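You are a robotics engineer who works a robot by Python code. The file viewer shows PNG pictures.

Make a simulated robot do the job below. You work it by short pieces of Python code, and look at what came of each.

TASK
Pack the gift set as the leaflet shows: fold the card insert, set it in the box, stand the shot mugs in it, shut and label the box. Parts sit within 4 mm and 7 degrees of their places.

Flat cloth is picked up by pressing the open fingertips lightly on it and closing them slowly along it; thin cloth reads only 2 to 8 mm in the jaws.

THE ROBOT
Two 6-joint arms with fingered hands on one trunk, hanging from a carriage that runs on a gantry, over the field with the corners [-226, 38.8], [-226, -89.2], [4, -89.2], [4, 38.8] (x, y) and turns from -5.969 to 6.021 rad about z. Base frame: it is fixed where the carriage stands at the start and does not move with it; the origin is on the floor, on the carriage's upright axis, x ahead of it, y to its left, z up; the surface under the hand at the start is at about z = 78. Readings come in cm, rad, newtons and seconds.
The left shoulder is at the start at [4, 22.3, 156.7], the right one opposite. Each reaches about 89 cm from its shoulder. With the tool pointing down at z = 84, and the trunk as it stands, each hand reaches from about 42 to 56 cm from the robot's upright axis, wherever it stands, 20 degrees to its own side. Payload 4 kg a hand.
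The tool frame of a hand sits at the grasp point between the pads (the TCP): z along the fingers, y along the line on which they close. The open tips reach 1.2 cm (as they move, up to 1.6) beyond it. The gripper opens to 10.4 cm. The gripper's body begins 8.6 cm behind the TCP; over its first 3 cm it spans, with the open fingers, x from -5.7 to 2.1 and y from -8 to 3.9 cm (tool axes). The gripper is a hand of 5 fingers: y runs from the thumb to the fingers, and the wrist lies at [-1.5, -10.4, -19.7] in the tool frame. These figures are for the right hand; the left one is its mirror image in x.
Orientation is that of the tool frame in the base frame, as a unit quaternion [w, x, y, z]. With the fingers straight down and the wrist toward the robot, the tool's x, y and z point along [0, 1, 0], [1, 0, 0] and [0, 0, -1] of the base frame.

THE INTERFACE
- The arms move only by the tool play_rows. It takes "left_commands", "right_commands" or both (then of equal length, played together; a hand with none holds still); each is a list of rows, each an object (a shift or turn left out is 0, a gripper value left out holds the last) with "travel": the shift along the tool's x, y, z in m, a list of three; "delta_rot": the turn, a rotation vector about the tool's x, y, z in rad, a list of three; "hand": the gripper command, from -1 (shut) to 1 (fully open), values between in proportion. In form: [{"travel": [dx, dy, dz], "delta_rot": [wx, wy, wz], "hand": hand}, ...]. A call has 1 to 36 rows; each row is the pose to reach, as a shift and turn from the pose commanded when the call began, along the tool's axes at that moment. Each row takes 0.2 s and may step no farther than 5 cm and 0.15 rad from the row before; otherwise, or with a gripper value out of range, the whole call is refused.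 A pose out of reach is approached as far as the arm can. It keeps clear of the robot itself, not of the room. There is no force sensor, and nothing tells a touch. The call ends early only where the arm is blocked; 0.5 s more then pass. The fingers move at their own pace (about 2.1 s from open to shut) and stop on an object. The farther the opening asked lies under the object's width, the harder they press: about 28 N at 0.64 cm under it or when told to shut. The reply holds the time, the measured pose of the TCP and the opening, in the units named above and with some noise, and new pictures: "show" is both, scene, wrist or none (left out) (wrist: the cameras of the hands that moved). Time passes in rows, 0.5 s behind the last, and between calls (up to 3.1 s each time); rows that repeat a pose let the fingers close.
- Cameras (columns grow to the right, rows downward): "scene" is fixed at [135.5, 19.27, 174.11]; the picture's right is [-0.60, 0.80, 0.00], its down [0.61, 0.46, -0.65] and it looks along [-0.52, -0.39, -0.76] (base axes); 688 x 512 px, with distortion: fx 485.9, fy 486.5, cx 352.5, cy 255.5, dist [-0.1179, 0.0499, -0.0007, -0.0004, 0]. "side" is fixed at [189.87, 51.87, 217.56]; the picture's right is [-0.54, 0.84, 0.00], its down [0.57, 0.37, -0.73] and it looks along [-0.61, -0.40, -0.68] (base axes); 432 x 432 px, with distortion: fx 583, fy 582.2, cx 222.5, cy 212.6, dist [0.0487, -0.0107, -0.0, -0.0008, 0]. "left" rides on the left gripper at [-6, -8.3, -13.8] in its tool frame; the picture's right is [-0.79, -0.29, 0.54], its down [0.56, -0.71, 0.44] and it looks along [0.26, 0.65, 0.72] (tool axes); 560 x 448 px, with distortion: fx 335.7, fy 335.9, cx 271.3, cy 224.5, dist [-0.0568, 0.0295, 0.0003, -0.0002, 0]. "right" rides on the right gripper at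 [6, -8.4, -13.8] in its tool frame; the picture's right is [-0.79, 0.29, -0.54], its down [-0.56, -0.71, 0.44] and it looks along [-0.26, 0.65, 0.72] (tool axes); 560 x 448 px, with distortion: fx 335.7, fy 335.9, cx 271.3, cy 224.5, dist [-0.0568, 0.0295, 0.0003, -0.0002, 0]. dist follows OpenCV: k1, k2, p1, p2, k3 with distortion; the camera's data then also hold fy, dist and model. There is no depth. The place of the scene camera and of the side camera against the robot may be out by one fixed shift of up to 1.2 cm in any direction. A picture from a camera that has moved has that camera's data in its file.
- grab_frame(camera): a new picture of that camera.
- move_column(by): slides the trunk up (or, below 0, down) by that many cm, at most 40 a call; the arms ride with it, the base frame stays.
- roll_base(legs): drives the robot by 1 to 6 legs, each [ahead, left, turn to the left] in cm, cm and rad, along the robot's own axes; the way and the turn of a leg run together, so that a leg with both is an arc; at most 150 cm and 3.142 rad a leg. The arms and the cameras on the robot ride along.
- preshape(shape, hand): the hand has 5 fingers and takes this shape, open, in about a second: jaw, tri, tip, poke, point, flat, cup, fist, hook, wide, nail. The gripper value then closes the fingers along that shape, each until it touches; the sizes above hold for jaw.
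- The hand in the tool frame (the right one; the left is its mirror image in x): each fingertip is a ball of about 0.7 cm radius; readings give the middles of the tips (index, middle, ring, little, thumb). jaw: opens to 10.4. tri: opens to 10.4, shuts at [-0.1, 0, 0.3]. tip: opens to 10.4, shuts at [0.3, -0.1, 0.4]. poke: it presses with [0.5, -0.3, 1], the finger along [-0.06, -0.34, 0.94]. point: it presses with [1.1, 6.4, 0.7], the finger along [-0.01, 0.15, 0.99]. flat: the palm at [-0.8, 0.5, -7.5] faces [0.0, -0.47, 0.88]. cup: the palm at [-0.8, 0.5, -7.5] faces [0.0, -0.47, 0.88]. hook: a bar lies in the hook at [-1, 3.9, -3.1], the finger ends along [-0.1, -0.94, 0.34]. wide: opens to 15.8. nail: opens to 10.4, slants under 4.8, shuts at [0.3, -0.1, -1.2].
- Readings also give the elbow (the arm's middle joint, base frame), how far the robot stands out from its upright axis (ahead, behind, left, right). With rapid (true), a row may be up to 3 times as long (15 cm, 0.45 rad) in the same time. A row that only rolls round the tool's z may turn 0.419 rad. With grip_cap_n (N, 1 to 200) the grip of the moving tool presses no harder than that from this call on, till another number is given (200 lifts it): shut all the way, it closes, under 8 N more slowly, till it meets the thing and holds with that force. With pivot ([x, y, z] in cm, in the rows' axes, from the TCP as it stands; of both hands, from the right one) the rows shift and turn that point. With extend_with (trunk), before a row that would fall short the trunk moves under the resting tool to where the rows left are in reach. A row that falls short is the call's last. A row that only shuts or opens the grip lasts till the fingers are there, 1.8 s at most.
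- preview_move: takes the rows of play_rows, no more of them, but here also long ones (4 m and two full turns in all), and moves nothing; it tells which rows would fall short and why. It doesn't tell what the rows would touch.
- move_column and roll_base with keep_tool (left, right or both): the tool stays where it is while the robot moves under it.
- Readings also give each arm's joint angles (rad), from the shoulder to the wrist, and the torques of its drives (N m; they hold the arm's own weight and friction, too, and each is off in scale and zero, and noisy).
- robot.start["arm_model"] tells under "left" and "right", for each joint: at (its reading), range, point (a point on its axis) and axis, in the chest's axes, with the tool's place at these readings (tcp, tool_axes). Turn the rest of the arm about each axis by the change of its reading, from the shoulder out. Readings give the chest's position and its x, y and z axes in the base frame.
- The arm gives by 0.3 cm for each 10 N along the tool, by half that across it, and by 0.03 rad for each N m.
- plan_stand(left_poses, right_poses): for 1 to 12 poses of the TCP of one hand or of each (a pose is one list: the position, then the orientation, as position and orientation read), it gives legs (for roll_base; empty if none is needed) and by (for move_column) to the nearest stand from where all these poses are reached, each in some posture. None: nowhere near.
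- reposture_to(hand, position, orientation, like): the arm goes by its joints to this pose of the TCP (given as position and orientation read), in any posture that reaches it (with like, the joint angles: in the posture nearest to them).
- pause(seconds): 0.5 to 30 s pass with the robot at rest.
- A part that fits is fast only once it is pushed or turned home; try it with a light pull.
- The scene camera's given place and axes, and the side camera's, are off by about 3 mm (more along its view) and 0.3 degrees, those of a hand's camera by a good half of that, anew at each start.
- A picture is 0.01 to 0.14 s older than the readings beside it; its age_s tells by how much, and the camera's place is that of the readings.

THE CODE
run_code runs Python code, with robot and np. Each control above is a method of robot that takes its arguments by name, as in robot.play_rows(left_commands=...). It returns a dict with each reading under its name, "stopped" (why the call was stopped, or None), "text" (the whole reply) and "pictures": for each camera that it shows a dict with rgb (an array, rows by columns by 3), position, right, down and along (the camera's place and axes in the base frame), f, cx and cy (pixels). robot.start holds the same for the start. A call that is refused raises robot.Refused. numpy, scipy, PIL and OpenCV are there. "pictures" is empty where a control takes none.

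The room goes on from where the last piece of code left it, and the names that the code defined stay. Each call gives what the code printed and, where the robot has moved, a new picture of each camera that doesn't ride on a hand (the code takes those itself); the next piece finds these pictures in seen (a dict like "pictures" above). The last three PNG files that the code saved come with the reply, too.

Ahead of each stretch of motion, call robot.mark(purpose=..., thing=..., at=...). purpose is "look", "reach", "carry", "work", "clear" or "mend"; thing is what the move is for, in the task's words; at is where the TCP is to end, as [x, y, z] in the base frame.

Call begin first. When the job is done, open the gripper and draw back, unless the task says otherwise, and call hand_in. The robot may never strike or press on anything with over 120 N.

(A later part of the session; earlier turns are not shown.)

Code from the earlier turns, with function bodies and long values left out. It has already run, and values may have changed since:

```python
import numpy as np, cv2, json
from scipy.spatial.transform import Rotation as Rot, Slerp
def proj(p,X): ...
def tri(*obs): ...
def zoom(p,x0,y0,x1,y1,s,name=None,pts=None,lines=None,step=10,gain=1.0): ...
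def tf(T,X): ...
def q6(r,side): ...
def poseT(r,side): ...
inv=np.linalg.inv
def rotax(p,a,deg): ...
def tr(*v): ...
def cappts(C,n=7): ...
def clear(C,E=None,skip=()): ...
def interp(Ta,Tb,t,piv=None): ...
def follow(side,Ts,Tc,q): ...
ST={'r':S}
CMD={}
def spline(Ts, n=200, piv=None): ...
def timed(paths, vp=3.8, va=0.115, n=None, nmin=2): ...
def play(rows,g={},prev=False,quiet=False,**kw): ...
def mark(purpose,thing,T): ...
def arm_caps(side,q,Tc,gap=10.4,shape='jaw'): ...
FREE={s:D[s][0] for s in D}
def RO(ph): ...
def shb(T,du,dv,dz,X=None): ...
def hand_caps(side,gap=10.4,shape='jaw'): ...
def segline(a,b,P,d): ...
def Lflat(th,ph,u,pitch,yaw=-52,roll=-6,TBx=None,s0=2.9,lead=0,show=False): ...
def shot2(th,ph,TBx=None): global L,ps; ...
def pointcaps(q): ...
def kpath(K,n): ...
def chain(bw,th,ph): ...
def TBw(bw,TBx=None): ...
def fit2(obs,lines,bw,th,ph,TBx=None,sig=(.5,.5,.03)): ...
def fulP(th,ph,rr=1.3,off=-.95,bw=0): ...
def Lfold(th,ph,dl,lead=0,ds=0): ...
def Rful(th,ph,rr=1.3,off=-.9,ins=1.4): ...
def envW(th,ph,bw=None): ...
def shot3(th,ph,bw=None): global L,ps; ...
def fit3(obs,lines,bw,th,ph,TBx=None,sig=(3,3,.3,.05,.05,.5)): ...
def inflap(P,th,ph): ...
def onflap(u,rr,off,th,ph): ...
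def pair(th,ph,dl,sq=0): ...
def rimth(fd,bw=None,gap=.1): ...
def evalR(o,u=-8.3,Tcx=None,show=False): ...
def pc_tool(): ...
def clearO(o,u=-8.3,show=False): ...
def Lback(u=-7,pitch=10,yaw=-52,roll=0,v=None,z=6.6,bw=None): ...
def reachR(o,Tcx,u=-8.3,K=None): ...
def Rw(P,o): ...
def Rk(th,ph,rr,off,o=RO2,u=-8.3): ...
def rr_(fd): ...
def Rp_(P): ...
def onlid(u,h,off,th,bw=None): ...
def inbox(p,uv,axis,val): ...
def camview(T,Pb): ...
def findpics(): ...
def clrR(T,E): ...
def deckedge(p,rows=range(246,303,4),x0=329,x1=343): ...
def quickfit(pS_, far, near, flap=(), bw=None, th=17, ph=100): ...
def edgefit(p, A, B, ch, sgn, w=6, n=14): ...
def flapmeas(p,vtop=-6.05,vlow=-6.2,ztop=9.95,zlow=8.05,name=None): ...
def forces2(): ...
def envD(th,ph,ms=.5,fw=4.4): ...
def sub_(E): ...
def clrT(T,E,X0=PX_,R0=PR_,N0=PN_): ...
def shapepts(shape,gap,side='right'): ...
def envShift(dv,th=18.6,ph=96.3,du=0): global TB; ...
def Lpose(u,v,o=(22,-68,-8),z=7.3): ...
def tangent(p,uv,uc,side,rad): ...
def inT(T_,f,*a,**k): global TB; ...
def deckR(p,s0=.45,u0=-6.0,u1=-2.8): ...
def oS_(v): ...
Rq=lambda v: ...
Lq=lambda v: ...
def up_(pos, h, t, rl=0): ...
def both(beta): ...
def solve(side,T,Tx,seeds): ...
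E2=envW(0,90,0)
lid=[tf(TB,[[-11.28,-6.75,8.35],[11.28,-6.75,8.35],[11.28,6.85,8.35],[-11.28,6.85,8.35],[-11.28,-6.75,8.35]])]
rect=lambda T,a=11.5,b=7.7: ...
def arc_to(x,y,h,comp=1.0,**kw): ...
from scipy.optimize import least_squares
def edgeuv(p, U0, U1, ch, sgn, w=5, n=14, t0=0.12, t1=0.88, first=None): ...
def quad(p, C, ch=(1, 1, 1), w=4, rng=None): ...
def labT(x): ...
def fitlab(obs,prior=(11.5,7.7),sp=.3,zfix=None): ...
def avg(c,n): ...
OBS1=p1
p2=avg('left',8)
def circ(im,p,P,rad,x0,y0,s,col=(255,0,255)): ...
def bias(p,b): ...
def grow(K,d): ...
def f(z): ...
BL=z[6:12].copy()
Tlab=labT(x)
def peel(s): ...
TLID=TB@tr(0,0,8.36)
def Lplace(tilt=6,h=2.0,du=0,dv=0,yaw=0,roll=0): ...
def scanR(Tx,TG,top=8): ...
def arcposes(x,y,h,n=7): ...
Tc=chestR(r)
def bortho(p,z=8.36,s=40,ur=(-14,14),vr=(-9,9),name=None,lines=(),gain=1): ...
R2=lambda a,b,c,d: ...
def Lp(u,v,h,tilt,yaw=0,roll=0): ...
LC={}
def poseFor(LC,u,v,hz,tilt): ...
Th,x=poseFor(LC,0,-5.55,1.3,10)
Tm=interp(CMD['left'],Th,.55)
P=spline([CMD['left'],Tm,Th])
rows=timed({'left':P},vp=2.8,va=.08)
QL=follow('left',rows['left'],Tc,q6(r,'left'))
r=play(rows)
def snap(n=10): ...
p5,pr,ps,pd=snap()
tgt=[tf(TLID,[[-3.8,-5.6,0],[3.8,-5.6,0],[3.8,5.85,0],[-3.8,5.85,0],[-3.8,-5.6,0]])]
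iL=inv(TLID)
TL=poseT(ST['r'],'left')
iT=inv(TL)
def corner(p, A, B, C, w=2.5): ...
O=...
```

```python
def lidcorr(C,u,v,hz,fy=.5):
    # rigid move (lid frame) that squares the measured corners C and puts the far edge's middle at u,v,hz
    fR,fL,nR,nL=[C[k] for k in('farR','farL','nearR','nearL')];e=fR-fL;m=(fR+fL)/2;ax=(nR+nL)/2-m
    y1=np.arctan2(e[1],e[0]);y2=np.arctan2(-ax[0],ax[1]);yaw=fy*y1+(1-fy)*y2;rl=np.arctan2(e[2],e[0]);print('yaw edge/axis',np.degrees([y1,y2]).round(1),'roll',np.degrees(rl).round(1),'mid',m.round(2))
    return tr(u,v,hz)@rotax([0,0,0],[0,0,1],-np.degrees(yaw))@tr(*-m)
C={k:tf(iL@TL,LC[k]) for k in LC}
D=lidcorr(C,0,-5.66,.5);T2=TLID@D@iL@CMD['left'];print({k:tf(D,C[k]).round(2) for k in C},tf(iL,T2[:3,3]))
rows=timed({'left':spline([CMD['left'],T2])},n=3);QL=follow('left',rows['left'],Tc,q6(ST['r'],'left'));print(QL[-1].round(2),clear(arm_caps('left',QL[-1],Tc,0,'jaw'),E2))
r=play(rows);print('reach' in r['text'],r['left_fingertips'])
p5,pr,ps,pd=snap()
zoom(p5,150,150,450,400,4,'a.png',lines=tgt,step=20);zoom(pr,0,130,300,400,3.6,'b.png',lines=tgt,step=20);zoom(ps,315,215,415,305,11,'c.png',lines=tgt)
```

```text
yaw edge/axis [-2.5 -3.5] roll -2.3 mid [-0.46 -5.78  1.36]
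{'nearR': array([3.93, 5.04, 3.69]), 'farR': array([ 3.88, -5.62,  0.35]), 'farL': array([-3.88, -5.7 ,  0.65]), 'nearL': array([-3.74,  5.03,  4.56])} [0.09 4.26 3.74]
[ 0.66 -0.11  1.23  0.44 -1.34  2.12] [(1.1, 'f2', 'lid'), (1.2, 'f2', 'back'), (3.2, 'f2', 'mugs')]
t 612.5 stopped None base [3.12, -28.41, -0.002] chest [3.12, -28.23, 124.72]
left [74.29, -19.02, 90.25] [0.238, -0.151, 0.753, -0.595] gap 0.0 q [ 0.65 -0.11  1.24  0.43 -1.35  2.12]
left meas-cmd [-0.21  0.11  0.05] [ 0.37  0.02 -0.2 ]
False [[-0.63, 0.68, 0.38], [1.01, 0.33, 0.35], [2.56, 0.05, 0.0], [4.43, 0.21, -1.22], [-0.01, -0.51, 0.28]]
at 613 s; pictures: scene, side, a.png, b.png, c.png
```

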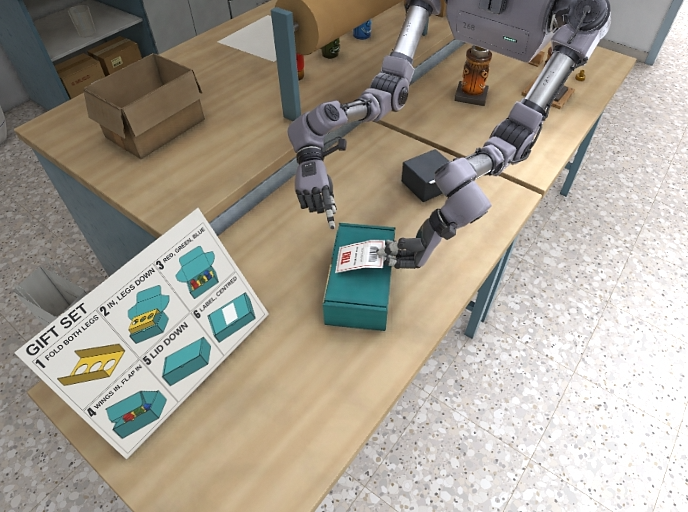

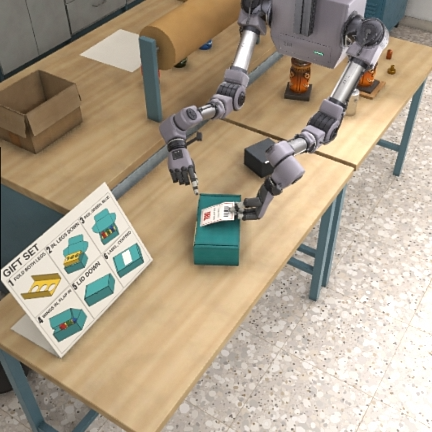

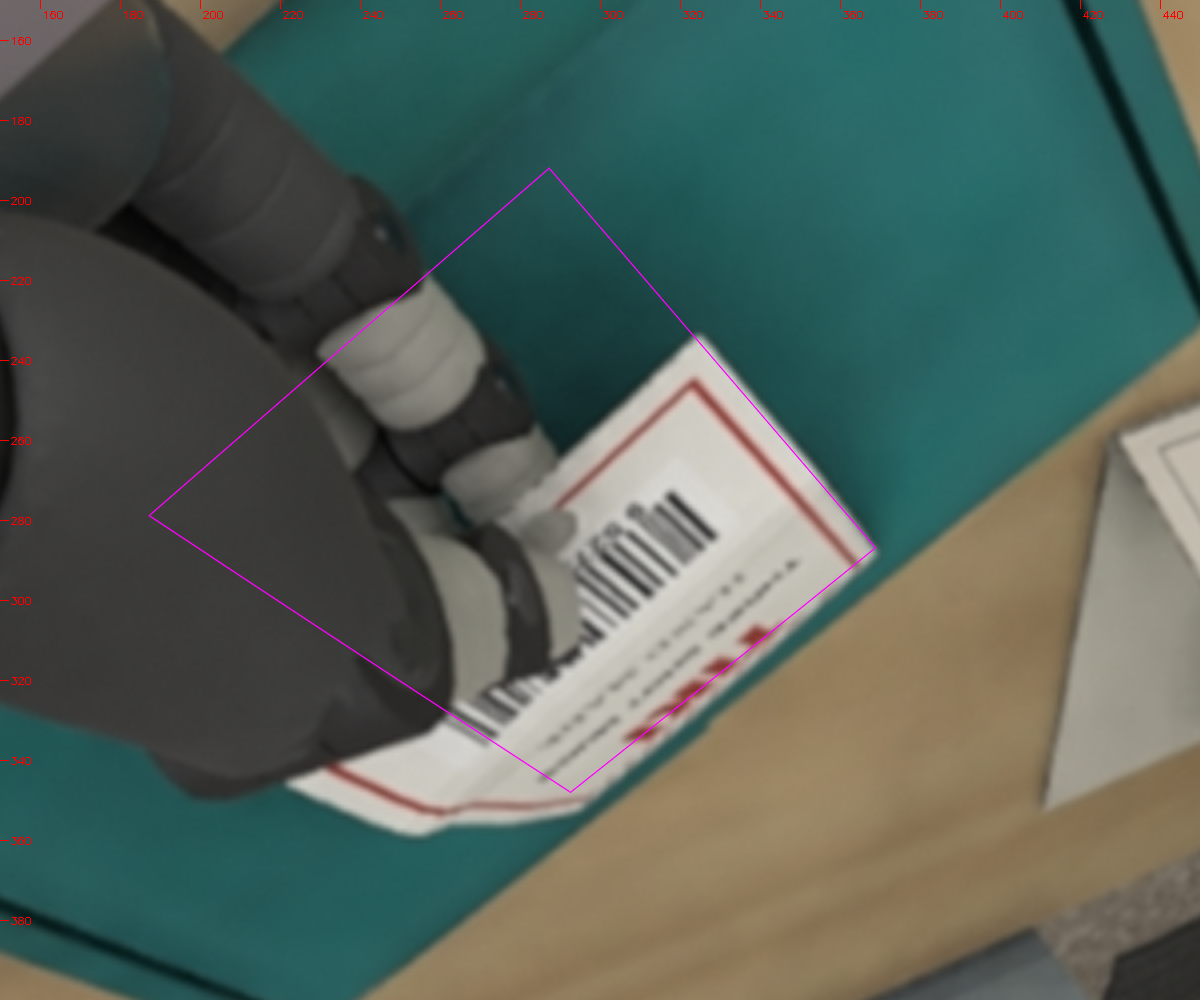

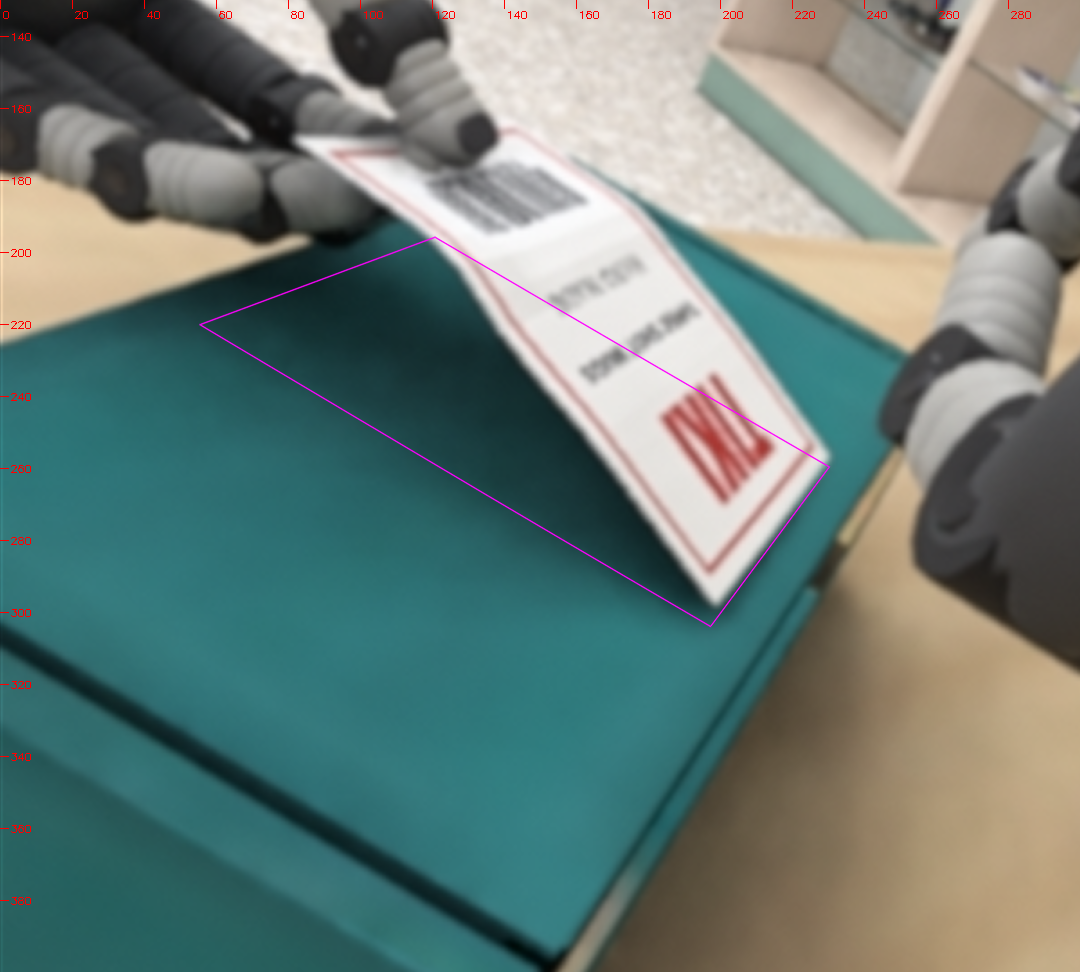

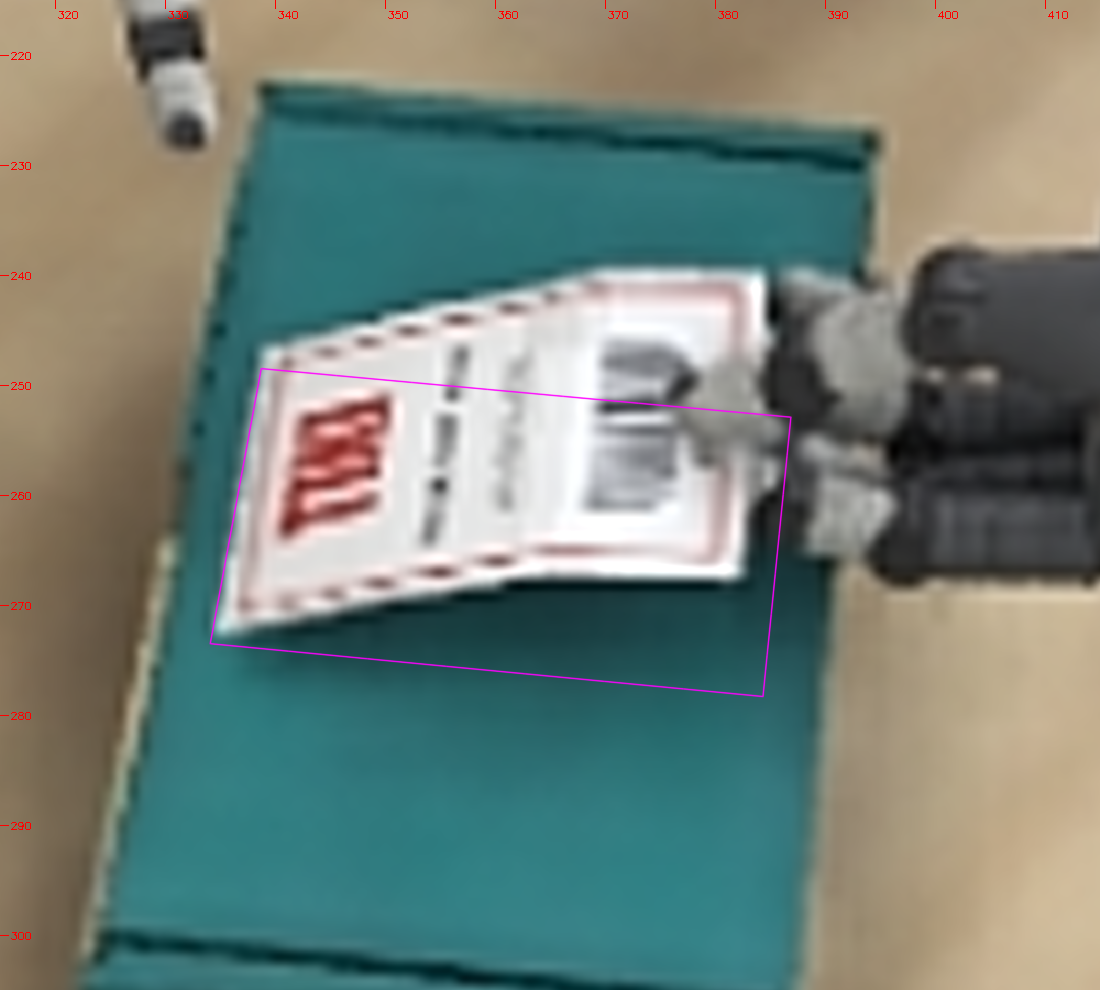

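```python
TL=poseT(ST['r'],'left')
O={'farR':[(ps,corner(ps,(337.5,256),(334.3,273),(347,270.8))),(pr,corner(pr,(208,286),(231,257),(212,231))),(p5,corner(p5,(357,271),(369,288),(340,315)))],
 'farL':[(ps,corner(ps,(335.5,262),(338.5,246.5),(352,243.3))),(pr,corner(pr,(220,271),(199,298.7),(176,266))),(p5,corner(p5,(275,356),(295,352),(325,327)))],
 'nearR':[(ps,corner(ps,(368,267.3),(382.3,267.6),(383,261))),(p5,corner(p5,(300,256),(324.8,233),(345,256))),(pr,np.array([143,165]))],
 'nearL':[(ps,np.array([384.7,239.5])),(pr,np.array([80,167.7]))]}
C={}
for k,o in O.items():
    X,e=tri(*o);C[k]=tf(iL,X);X2,e2=tri(*o[:2]);print(k,C[k].round(2),tf(iL,X2).round(2),e)
D=lidcorr(C,0,-5.66,0);print(tf(iL,TL[:3,3]).round(2))
tips=tf(iL@TL,np.array(ST['r']['left_fingertips']));print(tips.round(2))
# lowest knuckles as seen by right + scene
print(inbox(pr,np.array([73,197.5]),0,-2.4).round(2),inbox(pr,np.array([93,197.5]),0,-.9).round(2),inbox(pr,np.array([37,191]),0,-2.6).round(2))
```

```text
farR [ 3.78 -5.49  0.27] [ 3.78 -5.5   0.3 ] [array([-0.1,  0.1]), array([-0.5,  0.1]), array([0.4, 0.5])]
farL [-3.9  -5.56  0.49] [-3.92 -5.56  0.51] [array([0.1, 0.1]), array([0.3, 0. ]), array([-0.2,  0.4])]
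nearR [3.87 5.1  3.68] [3.87 5.22 3.79] [array([-0.5,  0.3]), array([0.1, 0.7]), array([-1.5, -1. ])]
nearL [-3.86  5.13  4.54] [-3.86  5.13  4.54] [array([ 0.1, -0.1]), array([0.4, 0.3])]
yaw edge/axis [ 0.5 -0.3] roll -1.7 mid [-0.06 -5.53  0.38]
[-0.04  4.46  3.79]
[[ 0.71  4.23  3.18]
 [-0.96  4.16  3.23]
 [-2.55  4.42  3.28]
 [-4.43  5.61  3.01]
 [-0.11  4.09  4.24]]
[-2.4   6.02  9.74] [-0.9   5.48  9.65] [-2.6   8.68  8.79]
at 613 s; pictures: none, as the robot has not moved
```

```python
def labz(u,v):return np.interp(v,[-5.65,1,5.1],[0,2.75,3.45])-u*.08*np.clip((v+5.6)/7,0,1)
UU,VV=np.meshgrid(np.linspace(-3.9,3.9,17),np.linspace(-5.65,5.1,23));LP=tf(TLID,np.c_[UU.ravel(),VV.ravel(),labz(UU,VV).ravel()])
r=ST['r'];qR=q6(r,'right');qL=q6(r,'left')
def chk(P,o):
    T=Rw(P,o);s=solve('right',T,Tc,[qR])
    if not s:return None
    Cc=pointcaps(s[1]);X,rr,nm=cappts([c for c in Cc if c[3]!='f0']);d=np.linalg.norm(X[:,None]-LP[None],axis=2).min(1)-rr
    XL,rl,nl=cappts(arm_caps('left',qL,Tc,0,'jaw'));X,r2,n2=cappts(Cc);dd=(np.linalg.norm(X[:,None]-XL[None],axis=2)-r2[:,None]-rl[None]).min()
    return round(s[0],2),s[1].round(2),'label',round(d.min(),1),nm[d.argmin()],'box',clear([c for c in Cc if c[3]!='f0'],E2)[0],'left',round(dd,1)
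for o in[(44,27,10),(50,25,15),(40,22,0),(45,22,15),(40,20,20)]:
    for P in([0,-4.6,9.1],[2.6,-4.6,9.1],[-2.6,-4.6,9.1]):print(o,P,chk(P,o))
print(Rot.from_matrix(CMD['right'][:3,:3]@Rw([0,0,0],(44,27,10))[:3,:3].T).as_rotvec(degrees=True))
```

```text
(44, 27, 10) [0, -4.6, 9.1] (0.18, array([ 0.78, -0.14,  0.85,  0.82, -0.9 , -0.89]), 'label', np.float64(0.6), np.str_('th'), 'box', (0.2, 'fc', 'front'), 'left', np.float64(7.6))
(44, 27, 10) [2.6, -4.6, 9.1] (0.17, array([ 0.97, -0.14,  0.5 ,  0.95, -0.78, -1.04]), 'label', np.float64(0.6), np.str_('th'), 'box', (0.2, 'fc', 'front'), 'left', np.float64(7.7))
(44, 27, 10) [-2.6, -4.6, 9.1] (0.21, array([ 0.67, -0.13,  1.05,  0.78, -0.97, -0.82]), 'label', np.float64(2.3), np.str_('th'), 'box', (0.2, 'fc', 'front'), 'left', np.float64(7.7))
(50, 25, 15) [0, -4.6, 9.1] None
(50, 25, 15) [2.6, -4.6, 9.1] None
(50, 25, 15) [-2.6, -4.6, 9.1] (0.32, array([ 0.82, -0.08,  0.81,  0.93, -1.06, -0.91]), 'label', np.float64(2.4), np.str_('th'), 'box', (0.8, 'fc', 'front'), 'left', np.float64(7.7))
(40, 22, 0) [0, -4.6, 9.1] (-0.09, array([ 0.7 , -0.23,  1.01,  0.47, -0.89, -0.77]), 'label', np.float64(0.6), np.str_('th'), 'box', (0.5, 'fc', 'front'), 'left', np.float64(7.3))
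(40, 22, 0) [2.6, -4.6, 9.1] (-0.1, array([ 0.82, -0.23,  0.8 ,  0.51, -0.79, -0.81]), 'label', np.float64(0.6), np.str_('th'), 'box', (0.5, 'fc', 'front'), 'left', np.float64(7.1))
(40, 22, 0) [-2.6, -4.6, 9.1] (-0.07, array([ 0.61, -0.22,  1.17,  0.46, -0.96, -0.75]), 'label', np.float64(2.3), np.str_('th'), 'box', (0.5, 'fc', 'front'), 'left', np.float64(7.7))
(45, 22, 15) [0, -4.6, 9.1] (0.22, array([ 0.88, -0.13,  0.71,  0.82, -0.97, -0.83]), 'label', np.float64(1.0), np.str_('th'), 'box', (0.5, 'fc', 'front'), 'left', np.float64(7.6))
(45, 22, 15) [2.6, -4.6, 9.1] None
(45, 22, 15) [-2.6, -4.6, 9.1] (0.24, array([ 0.75, -0.12,  0.95,  0.78, -1.06, -0.75]), 'label', np.float64(2.4), np.str_('th'), 'box', (0.5, 'fc', 'front'), 'left', np.float64(7.7))
(40, 20, 20) [0, -4.6, 9.1] (0.17, array([ 0.84, -0.14,  0.78,  0.76, -0.98, -0.66]), 'label', np.float64(1.1), np.str_('th'), 'box', (0.1, 'fc', 'front'), 'left', np.float64(7.6))
(40, 20, 20) [2.6, -4.6, 9.1] None
(40, 20, 20) [-2.6, -4.6, 9.1] (0.2, array([ 0.72, -0.13,  1.  ,  0.73, -1.07, -0.6 ]), 'label', np.float64(2.4), np.str_('fc'), 'box', (0.1, 'fc', 'front'), 'left', np.float64(7.7))
[ 1.39 -1.26 -1.5 ]
at 613 s; pictures: none, as the robot has not moved
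```

```python
OP=(45,22,14);T3=TLID@tr(.06,-.02,-.7)@iL@CMD['left'];TR1=Rw([-.4,-4.6,10.9],OP)
PL=spline([CMD['left'],T3]);PR=spline([CMD['right'],Rw([-1.2,-5.2,13.2],OP),TR1])
rows=timed({'left':PL,'right':PR},vp=2.2);QR=follow('right',rows['right'],Tc,qR);QL=follow('left',rows['left'],Tc,qL);print(len(QR),QR[:,1].round(2),QL[-1].round(2),clear(arm_caps('left',QL[-1],Tc,0,'jaw'),E2))
mark('carry','label',T3)
r=play(rows);print('reach' in r['text'],r['left_fingertips']);FREE['right']=(q6(r,'right'),r['right_joint torques']);FREE['left']=(q6(r,'left'),r['left_joint torques']);forces2()
p5,pr,ps,pd=snap()
zoom(p5,150,150,450,400,4,'a.png',lines=tgt+lid,step=20);zoom(pr,0,60,340,340,3.4,'b.png',lines=tgt+lid,step=20);zoom(ps,315,215,415,305,11,'c.png',lines=tgt)
```

```text
4 [-0.11 -0.13 -0.14 -0.14] [ 0.66 -0.11  1.21  0.44 -1.32  2.11] [(0.4, 'f2', 'lid'), (0.5, 'f2', 'back'), (2.6, 'f2', 'mugs')]
t 613.8 stopped None base [3.12, -28.41, -0.002] chest [3.13, -28.24, 124.72]
left [74.47, -18.96, 89.57] [0.237, -0.15, 0.753, -0.596] gap 0.0 q [ 0.65 -0.11  1.23  0.44 -1.33  2.11]
right [74.69, -31.25, 86.63] [-0.041, 0.395, 0.89, 0.222] gap 0.0 q [ 0.82 -0.14  0.87  0.75 -1.04 -0.74]
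left meas-cmd [-0.1   0.15  0.07] [ 0.29  0.02 -0.38]
right meas-cmd [-0.02  0.25  0.2 ] [ 0.29  0.27 -0.05]
False [[-0.63, 0.68, 0.38], [1.01, 0.33, 0.35], [2.56, 0.05, 0.0], [4.43, 0.21, -1.22], [-0.01, -0.51, 0.28]]
left [[-0.78, 4.12, 10.91], [-2.37, 4.39, 10.97]] right [-0.26 -4.38 11.05] [1.06, 6.31, 0.04] [1.73, 3.06, -2.66]
left dt [0. 0. 0. 0. 0. 0.] F on thing (box axes) [0. 0. 0.]
right dt [0. 0. 0. 0. 0. 0.] F on thing (box axes) [0. 0. 0.]
at 614 s; pictures: scene, side, a.png, b.png, c.png
```

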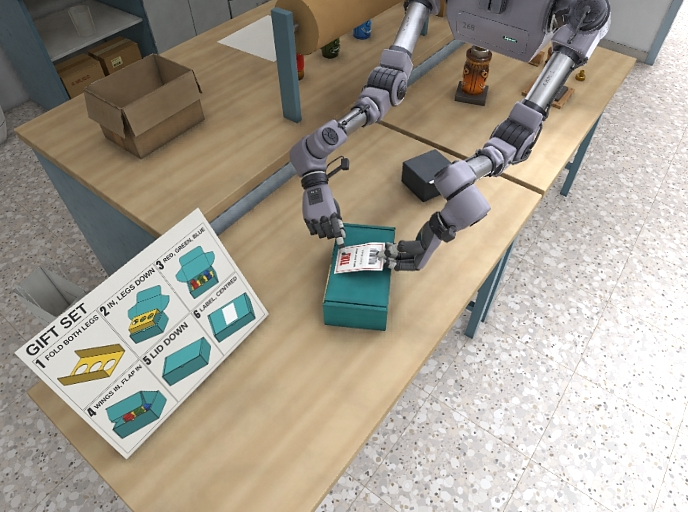

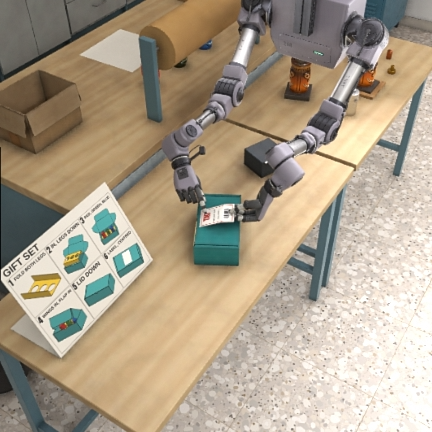

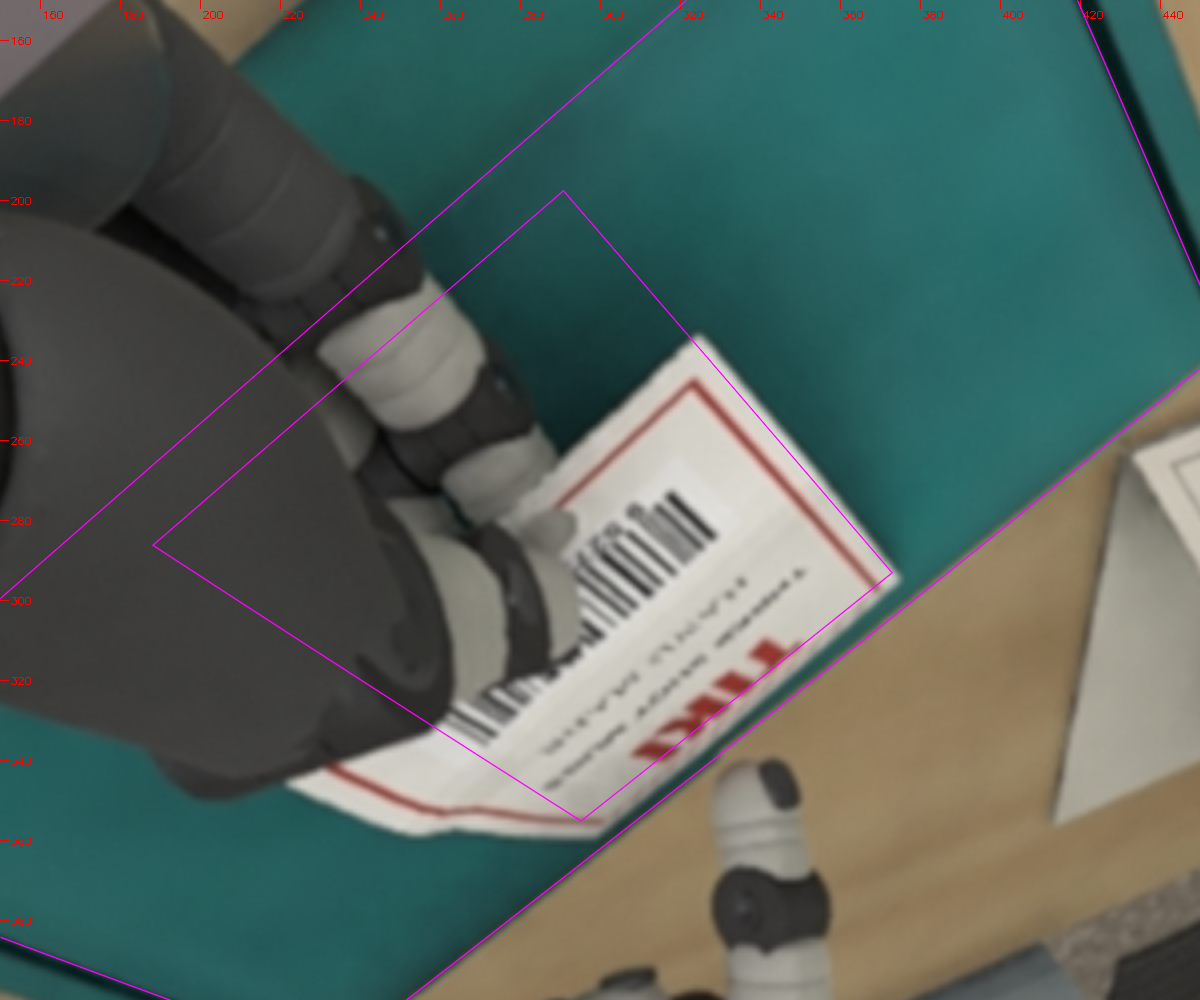

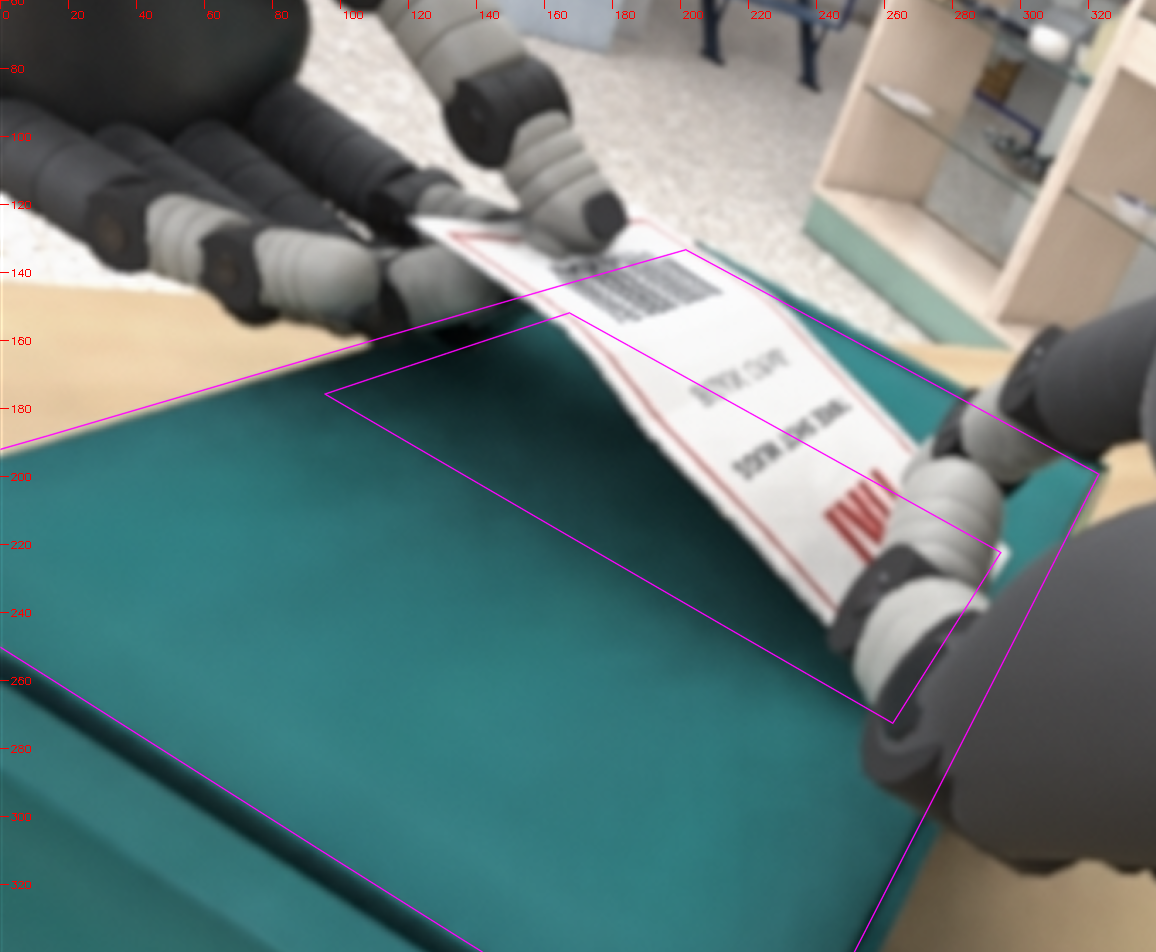

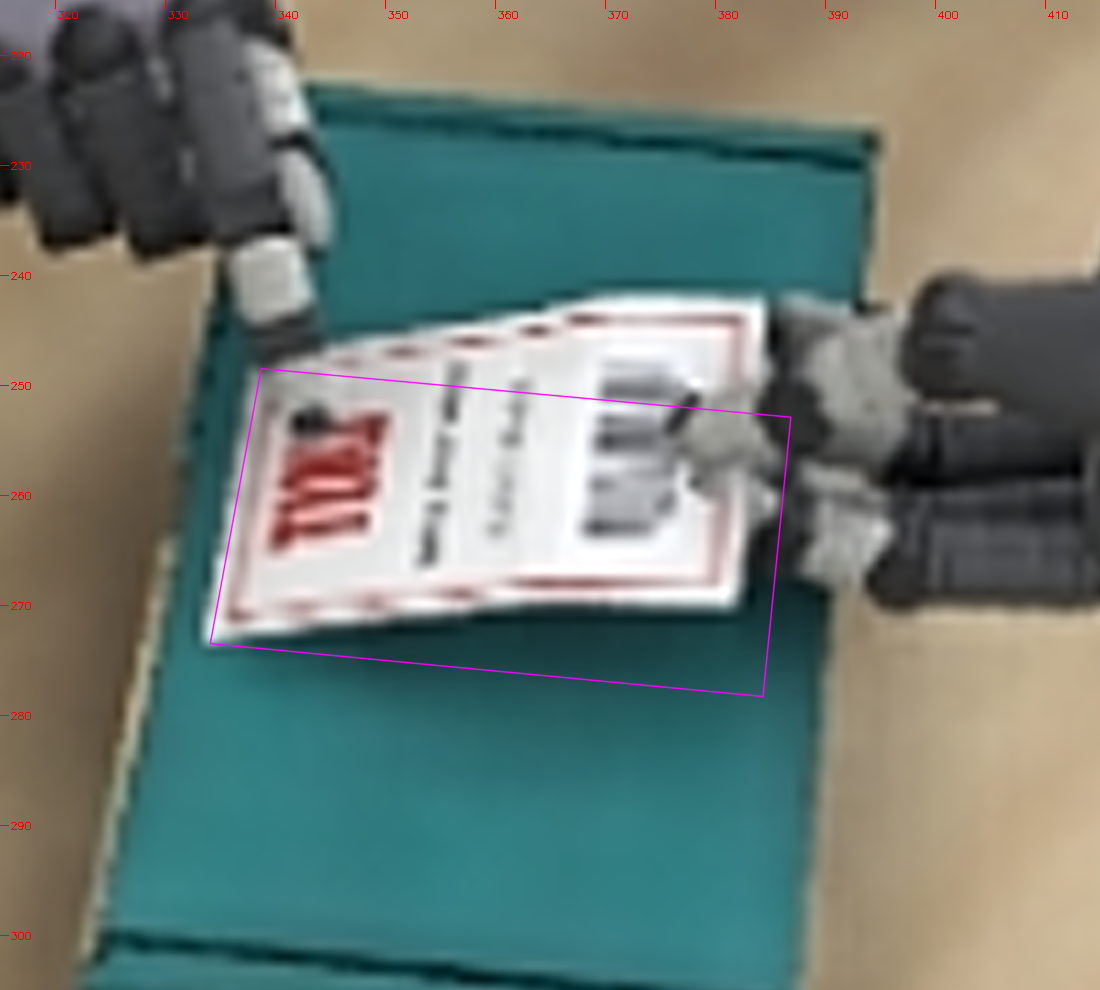

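```python
TR2=Rw([-.3,-4.7,9.0],OP);mark('work','label',TR2)
rows={'right':[interp(CMD['right'],TR2,t) for t in(.3,.6,.85,1.)]}
r=play(rows);print('reach' in r['text']);forces2()
p5,pr,ps,pd=snap()
zoom(p5,150,150,450,400,4,'a.png',lines=tgt+lid,step=20);zoom(pr,0,60,340,340,3.4,'b.png',lines=tgt+lid,step=20);zoom(ps,315,215,415,305,11,'c.png',lines=tgt)
```

```text
t 614.9 stopped None base [3.12, -28.41, -0.002] chest [3.14, -28.24, 124.72]
right [74.91, -31.23, 84.65] [-0.04, 0.395, 0.89, 0.222] gap 0.0 q [ 0.85 -0.13  0.76  0.8  -0.98 -0.82]
right meas-cmd [0.07 0.31 0.12] [ 0.24  0.17 -0.08]
False
left [[-0.72, 4.17, 10.86], [-2.35, 4.39, 10.97]] right [-0.06 -4.48  9.07] [1.06, 6.31, 0.04] [1.73, 3.06, -2.66]
left dt [-0.03 -0.74  0.07 -0.08  0.01  0.02] F on thing (box axes) [ 0.2 -0.1 -0.2]
right dt [-1.18  0.97  0.06 -0.08 -0.05 -0.06] F on thing (box axes) [-1.1 -0.4 -0. ]
at 615 s; pictures: scene, side, a.png, b.png, c.png
```

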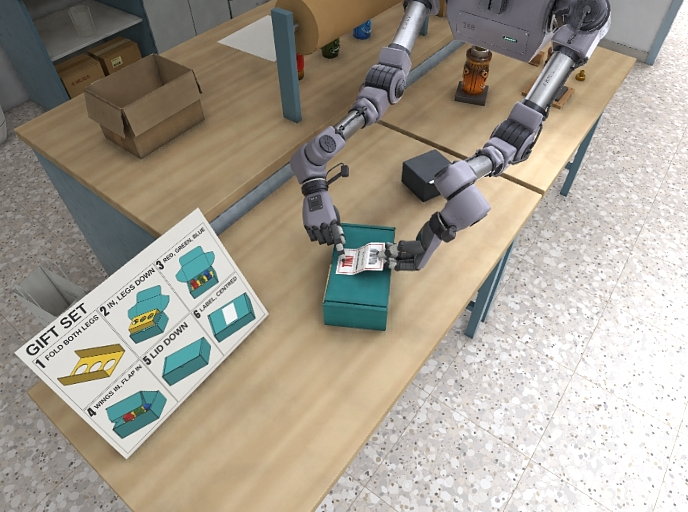

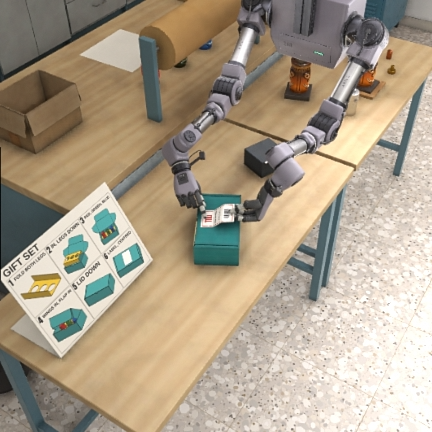

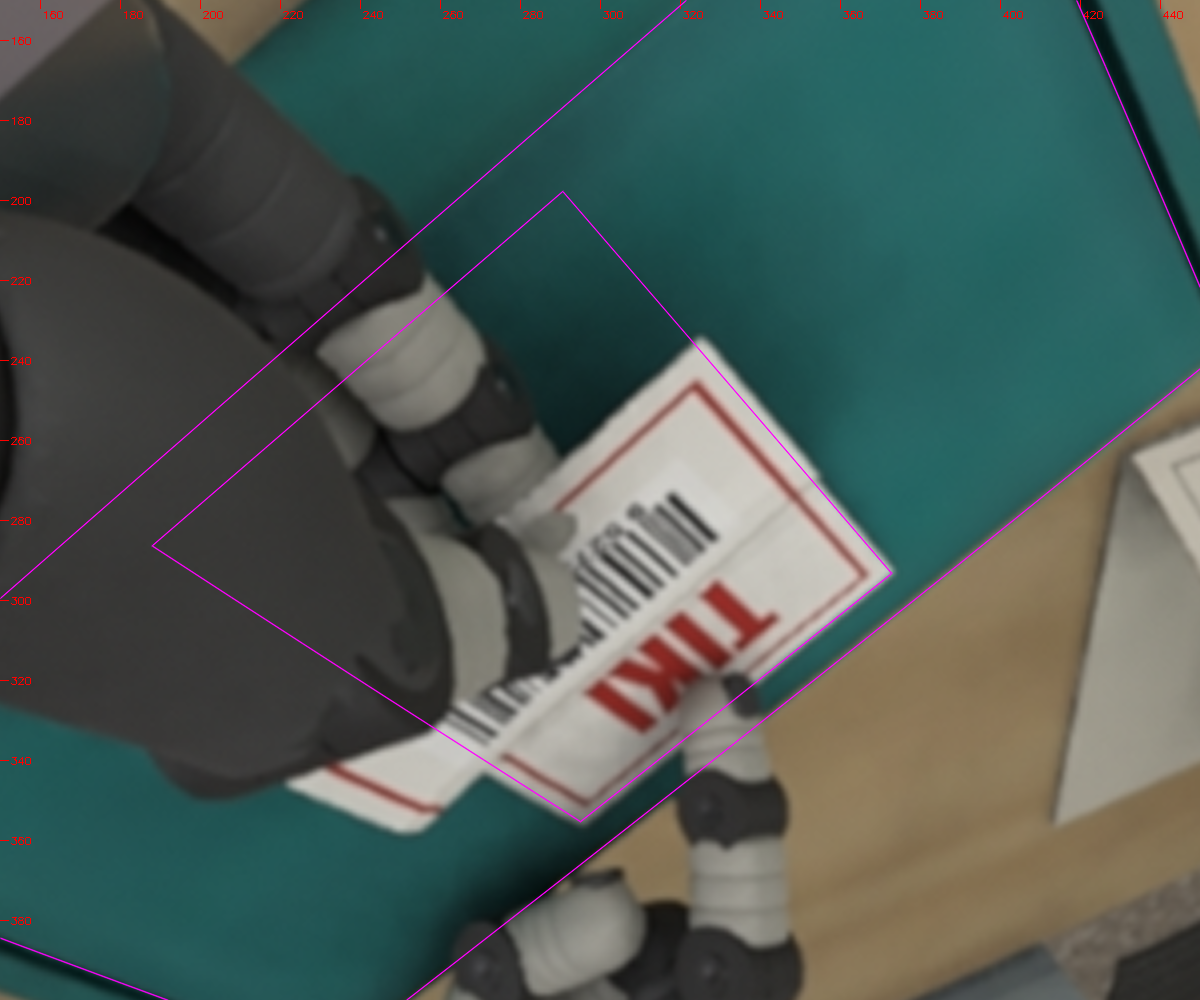

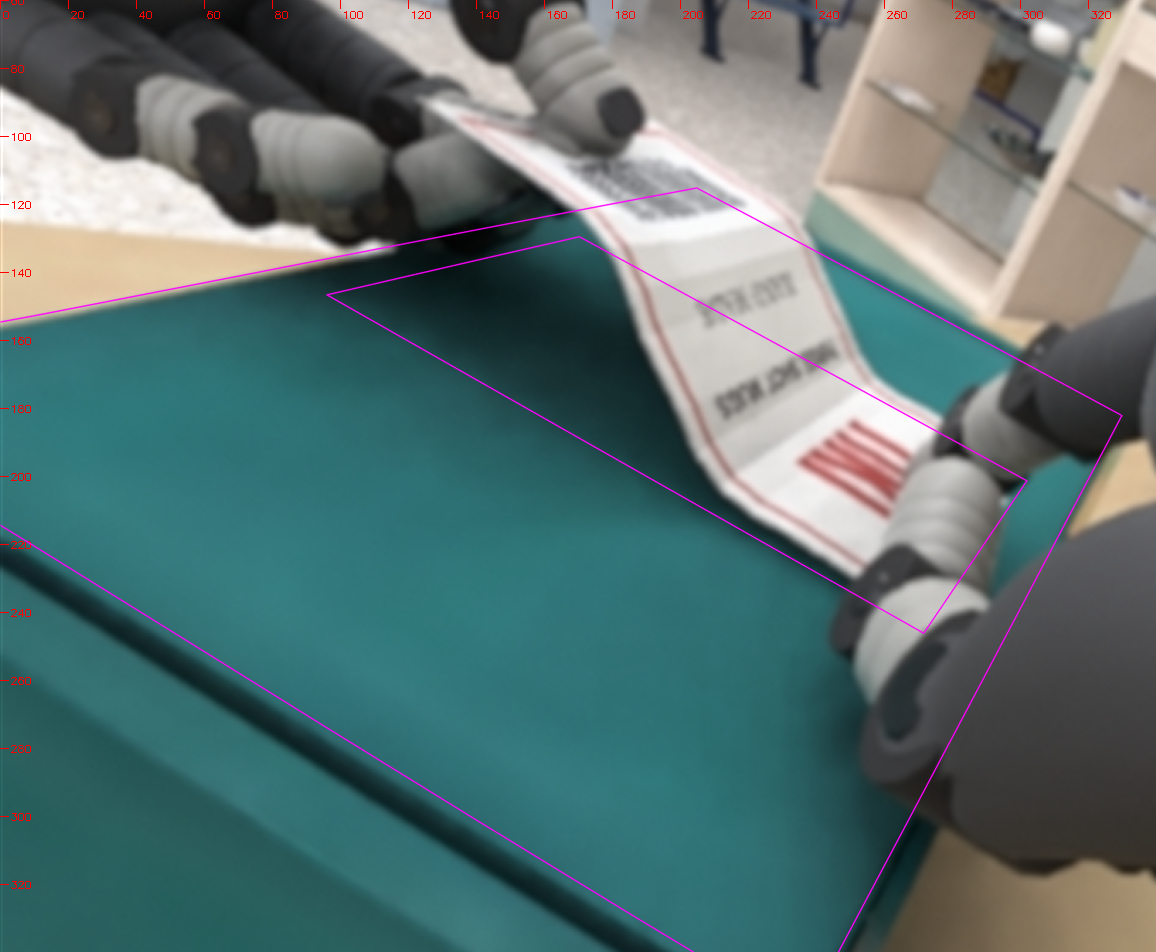

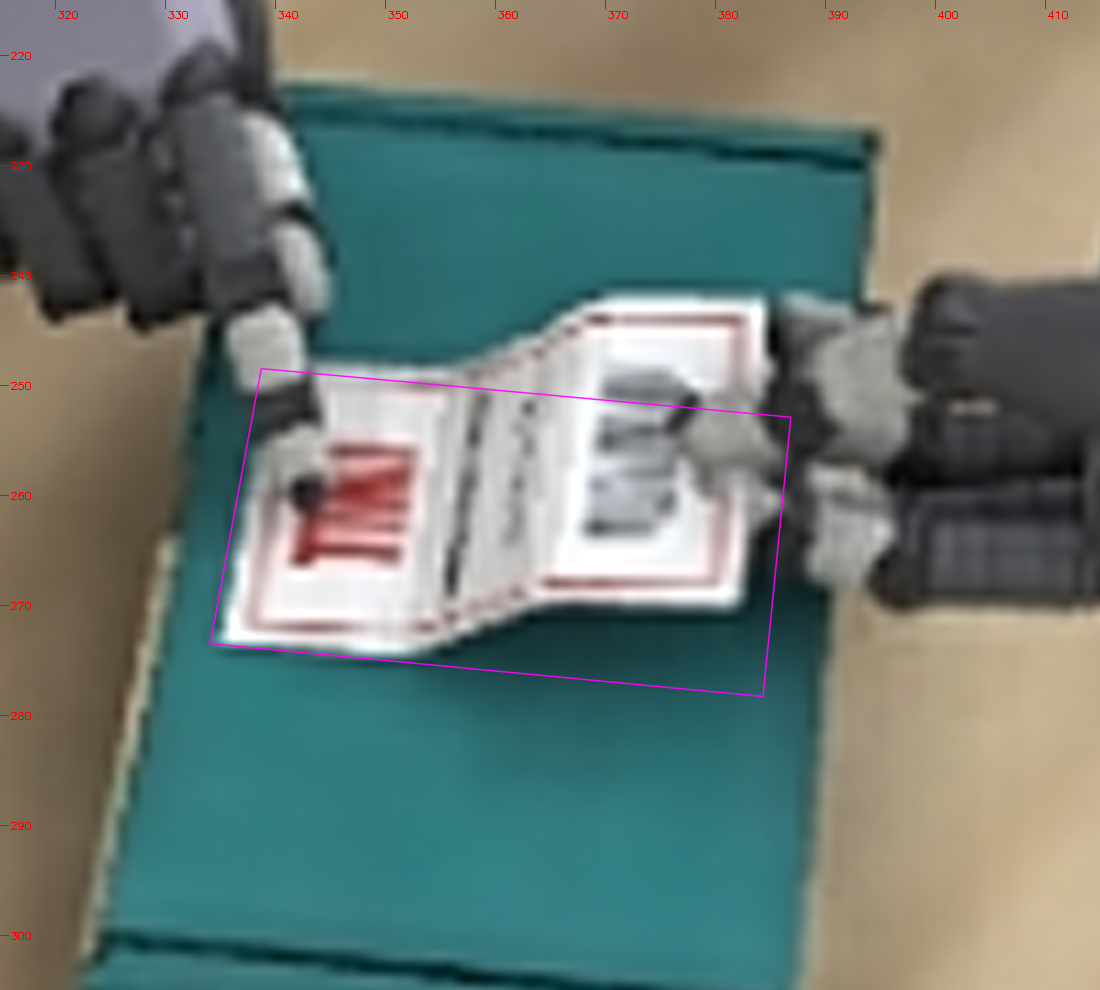

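```python
def tortho(p,T,xr,yr,s=60):
    xs=xr[0]+np.arange(int((xr[1]-xr[0])*s))/s;ys=yr[0]+np.arange(int((yr[1]-yr[0])*s))/s;U,V=np.meshgrid(xs,ys)
    uv=proj(p,tf(T,np.stack([U,V,0*U],-1).reshape(-1,3))).reshape(*U.shape,2).astype(np.float32);return cv2.remap(p['f32'].astype(np.float32),uv[...,0],uv[...,1],cv2.INTER_CUBIC),xs,ys
def peak(x,y,lo,hi):
    k=(x>lo)&(x<hi);x,y=x[k],y[k];y=y-(y.min()+.5*(y.max()-y.min()));w=np.maximum(y,0);return round(float((x*w).sum()/w.sum()),2)
red=lambda f:f[...,0]-(f[...,1]+f[...,2])/2
for p in(bias(OBS1,BL),bias(p2,BL)):
    f,xs,ys=tortho(p,Tlab,(-7,7),(-5,5));R_=red(f);G=f.sum(2)
    a=R_[(ys>-3)&(ys<-2.2)].mean(0);b=R_[:,(xs>-4.8)&(xs<-3.5)].mean(1);ga=np.gradient(G[(ys>-3)&(ys<-2.2)].mean(0));gb=np.gradient(G[:,(xs>-4.8)&(xs<-3.5)].mean(1))
    print('border',peak(xs,a,-5.9,-4.6),peak(xs,a,4.6,5.8),peak(ys,b,-3.8,-2.8),peak(ys,b,2.8,3.8),'edge',peak(xs,ga,-6.6,-5.4),peak(xs,-ga,5.5,6.5),peak(ys,gb,-4.4,-3.5),peak(ys,-gb,3.5,4.4))
ps=avg('scene',30);pd=avg('side',30)
f,us,vs,im=bortho(ps,z=8.4,s=60,ur=(-7,7),vr=(-8,8),name='a.png',lines=[R2(-3.8,3.8,-5.6,5.85)]);R_=red(f)
print('scene: far border v',peak(vs,R_[:,(us>2.2)&(us<3)].mean(1),-5.5,-4.5),'side border u',peak(us,R_[(vs>-4.6)&(vs<-3.6)].mean(0),2.8,3.9),peak(us,R_[(vs>-3.4)&(vs<-2.2)].mean(0),2.8,3.9),peak(us,R_[(vs>-3.4)&(vs<-2.2)].mean(0),-4,-2.9))
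f,us,vs,im=bortho(p5,z=8.4,s=60,ur=(-7,7),vr=(-8,8),name='b.png',lines=[R2(-3.8,3.8,-5.6,5.85)])
```

```text
border -5.55 5.0 -3.39 3.43 edge -6.22 5.69 -3.86 3.91
border -5.09 5.33 -3.43 3.3 edge -5.72 5.98 -3.9 3.74
scene: far border v -4.82 side border u 3.17 3.13 -3.44
at 615 s; pictures: a.png, b.png
```

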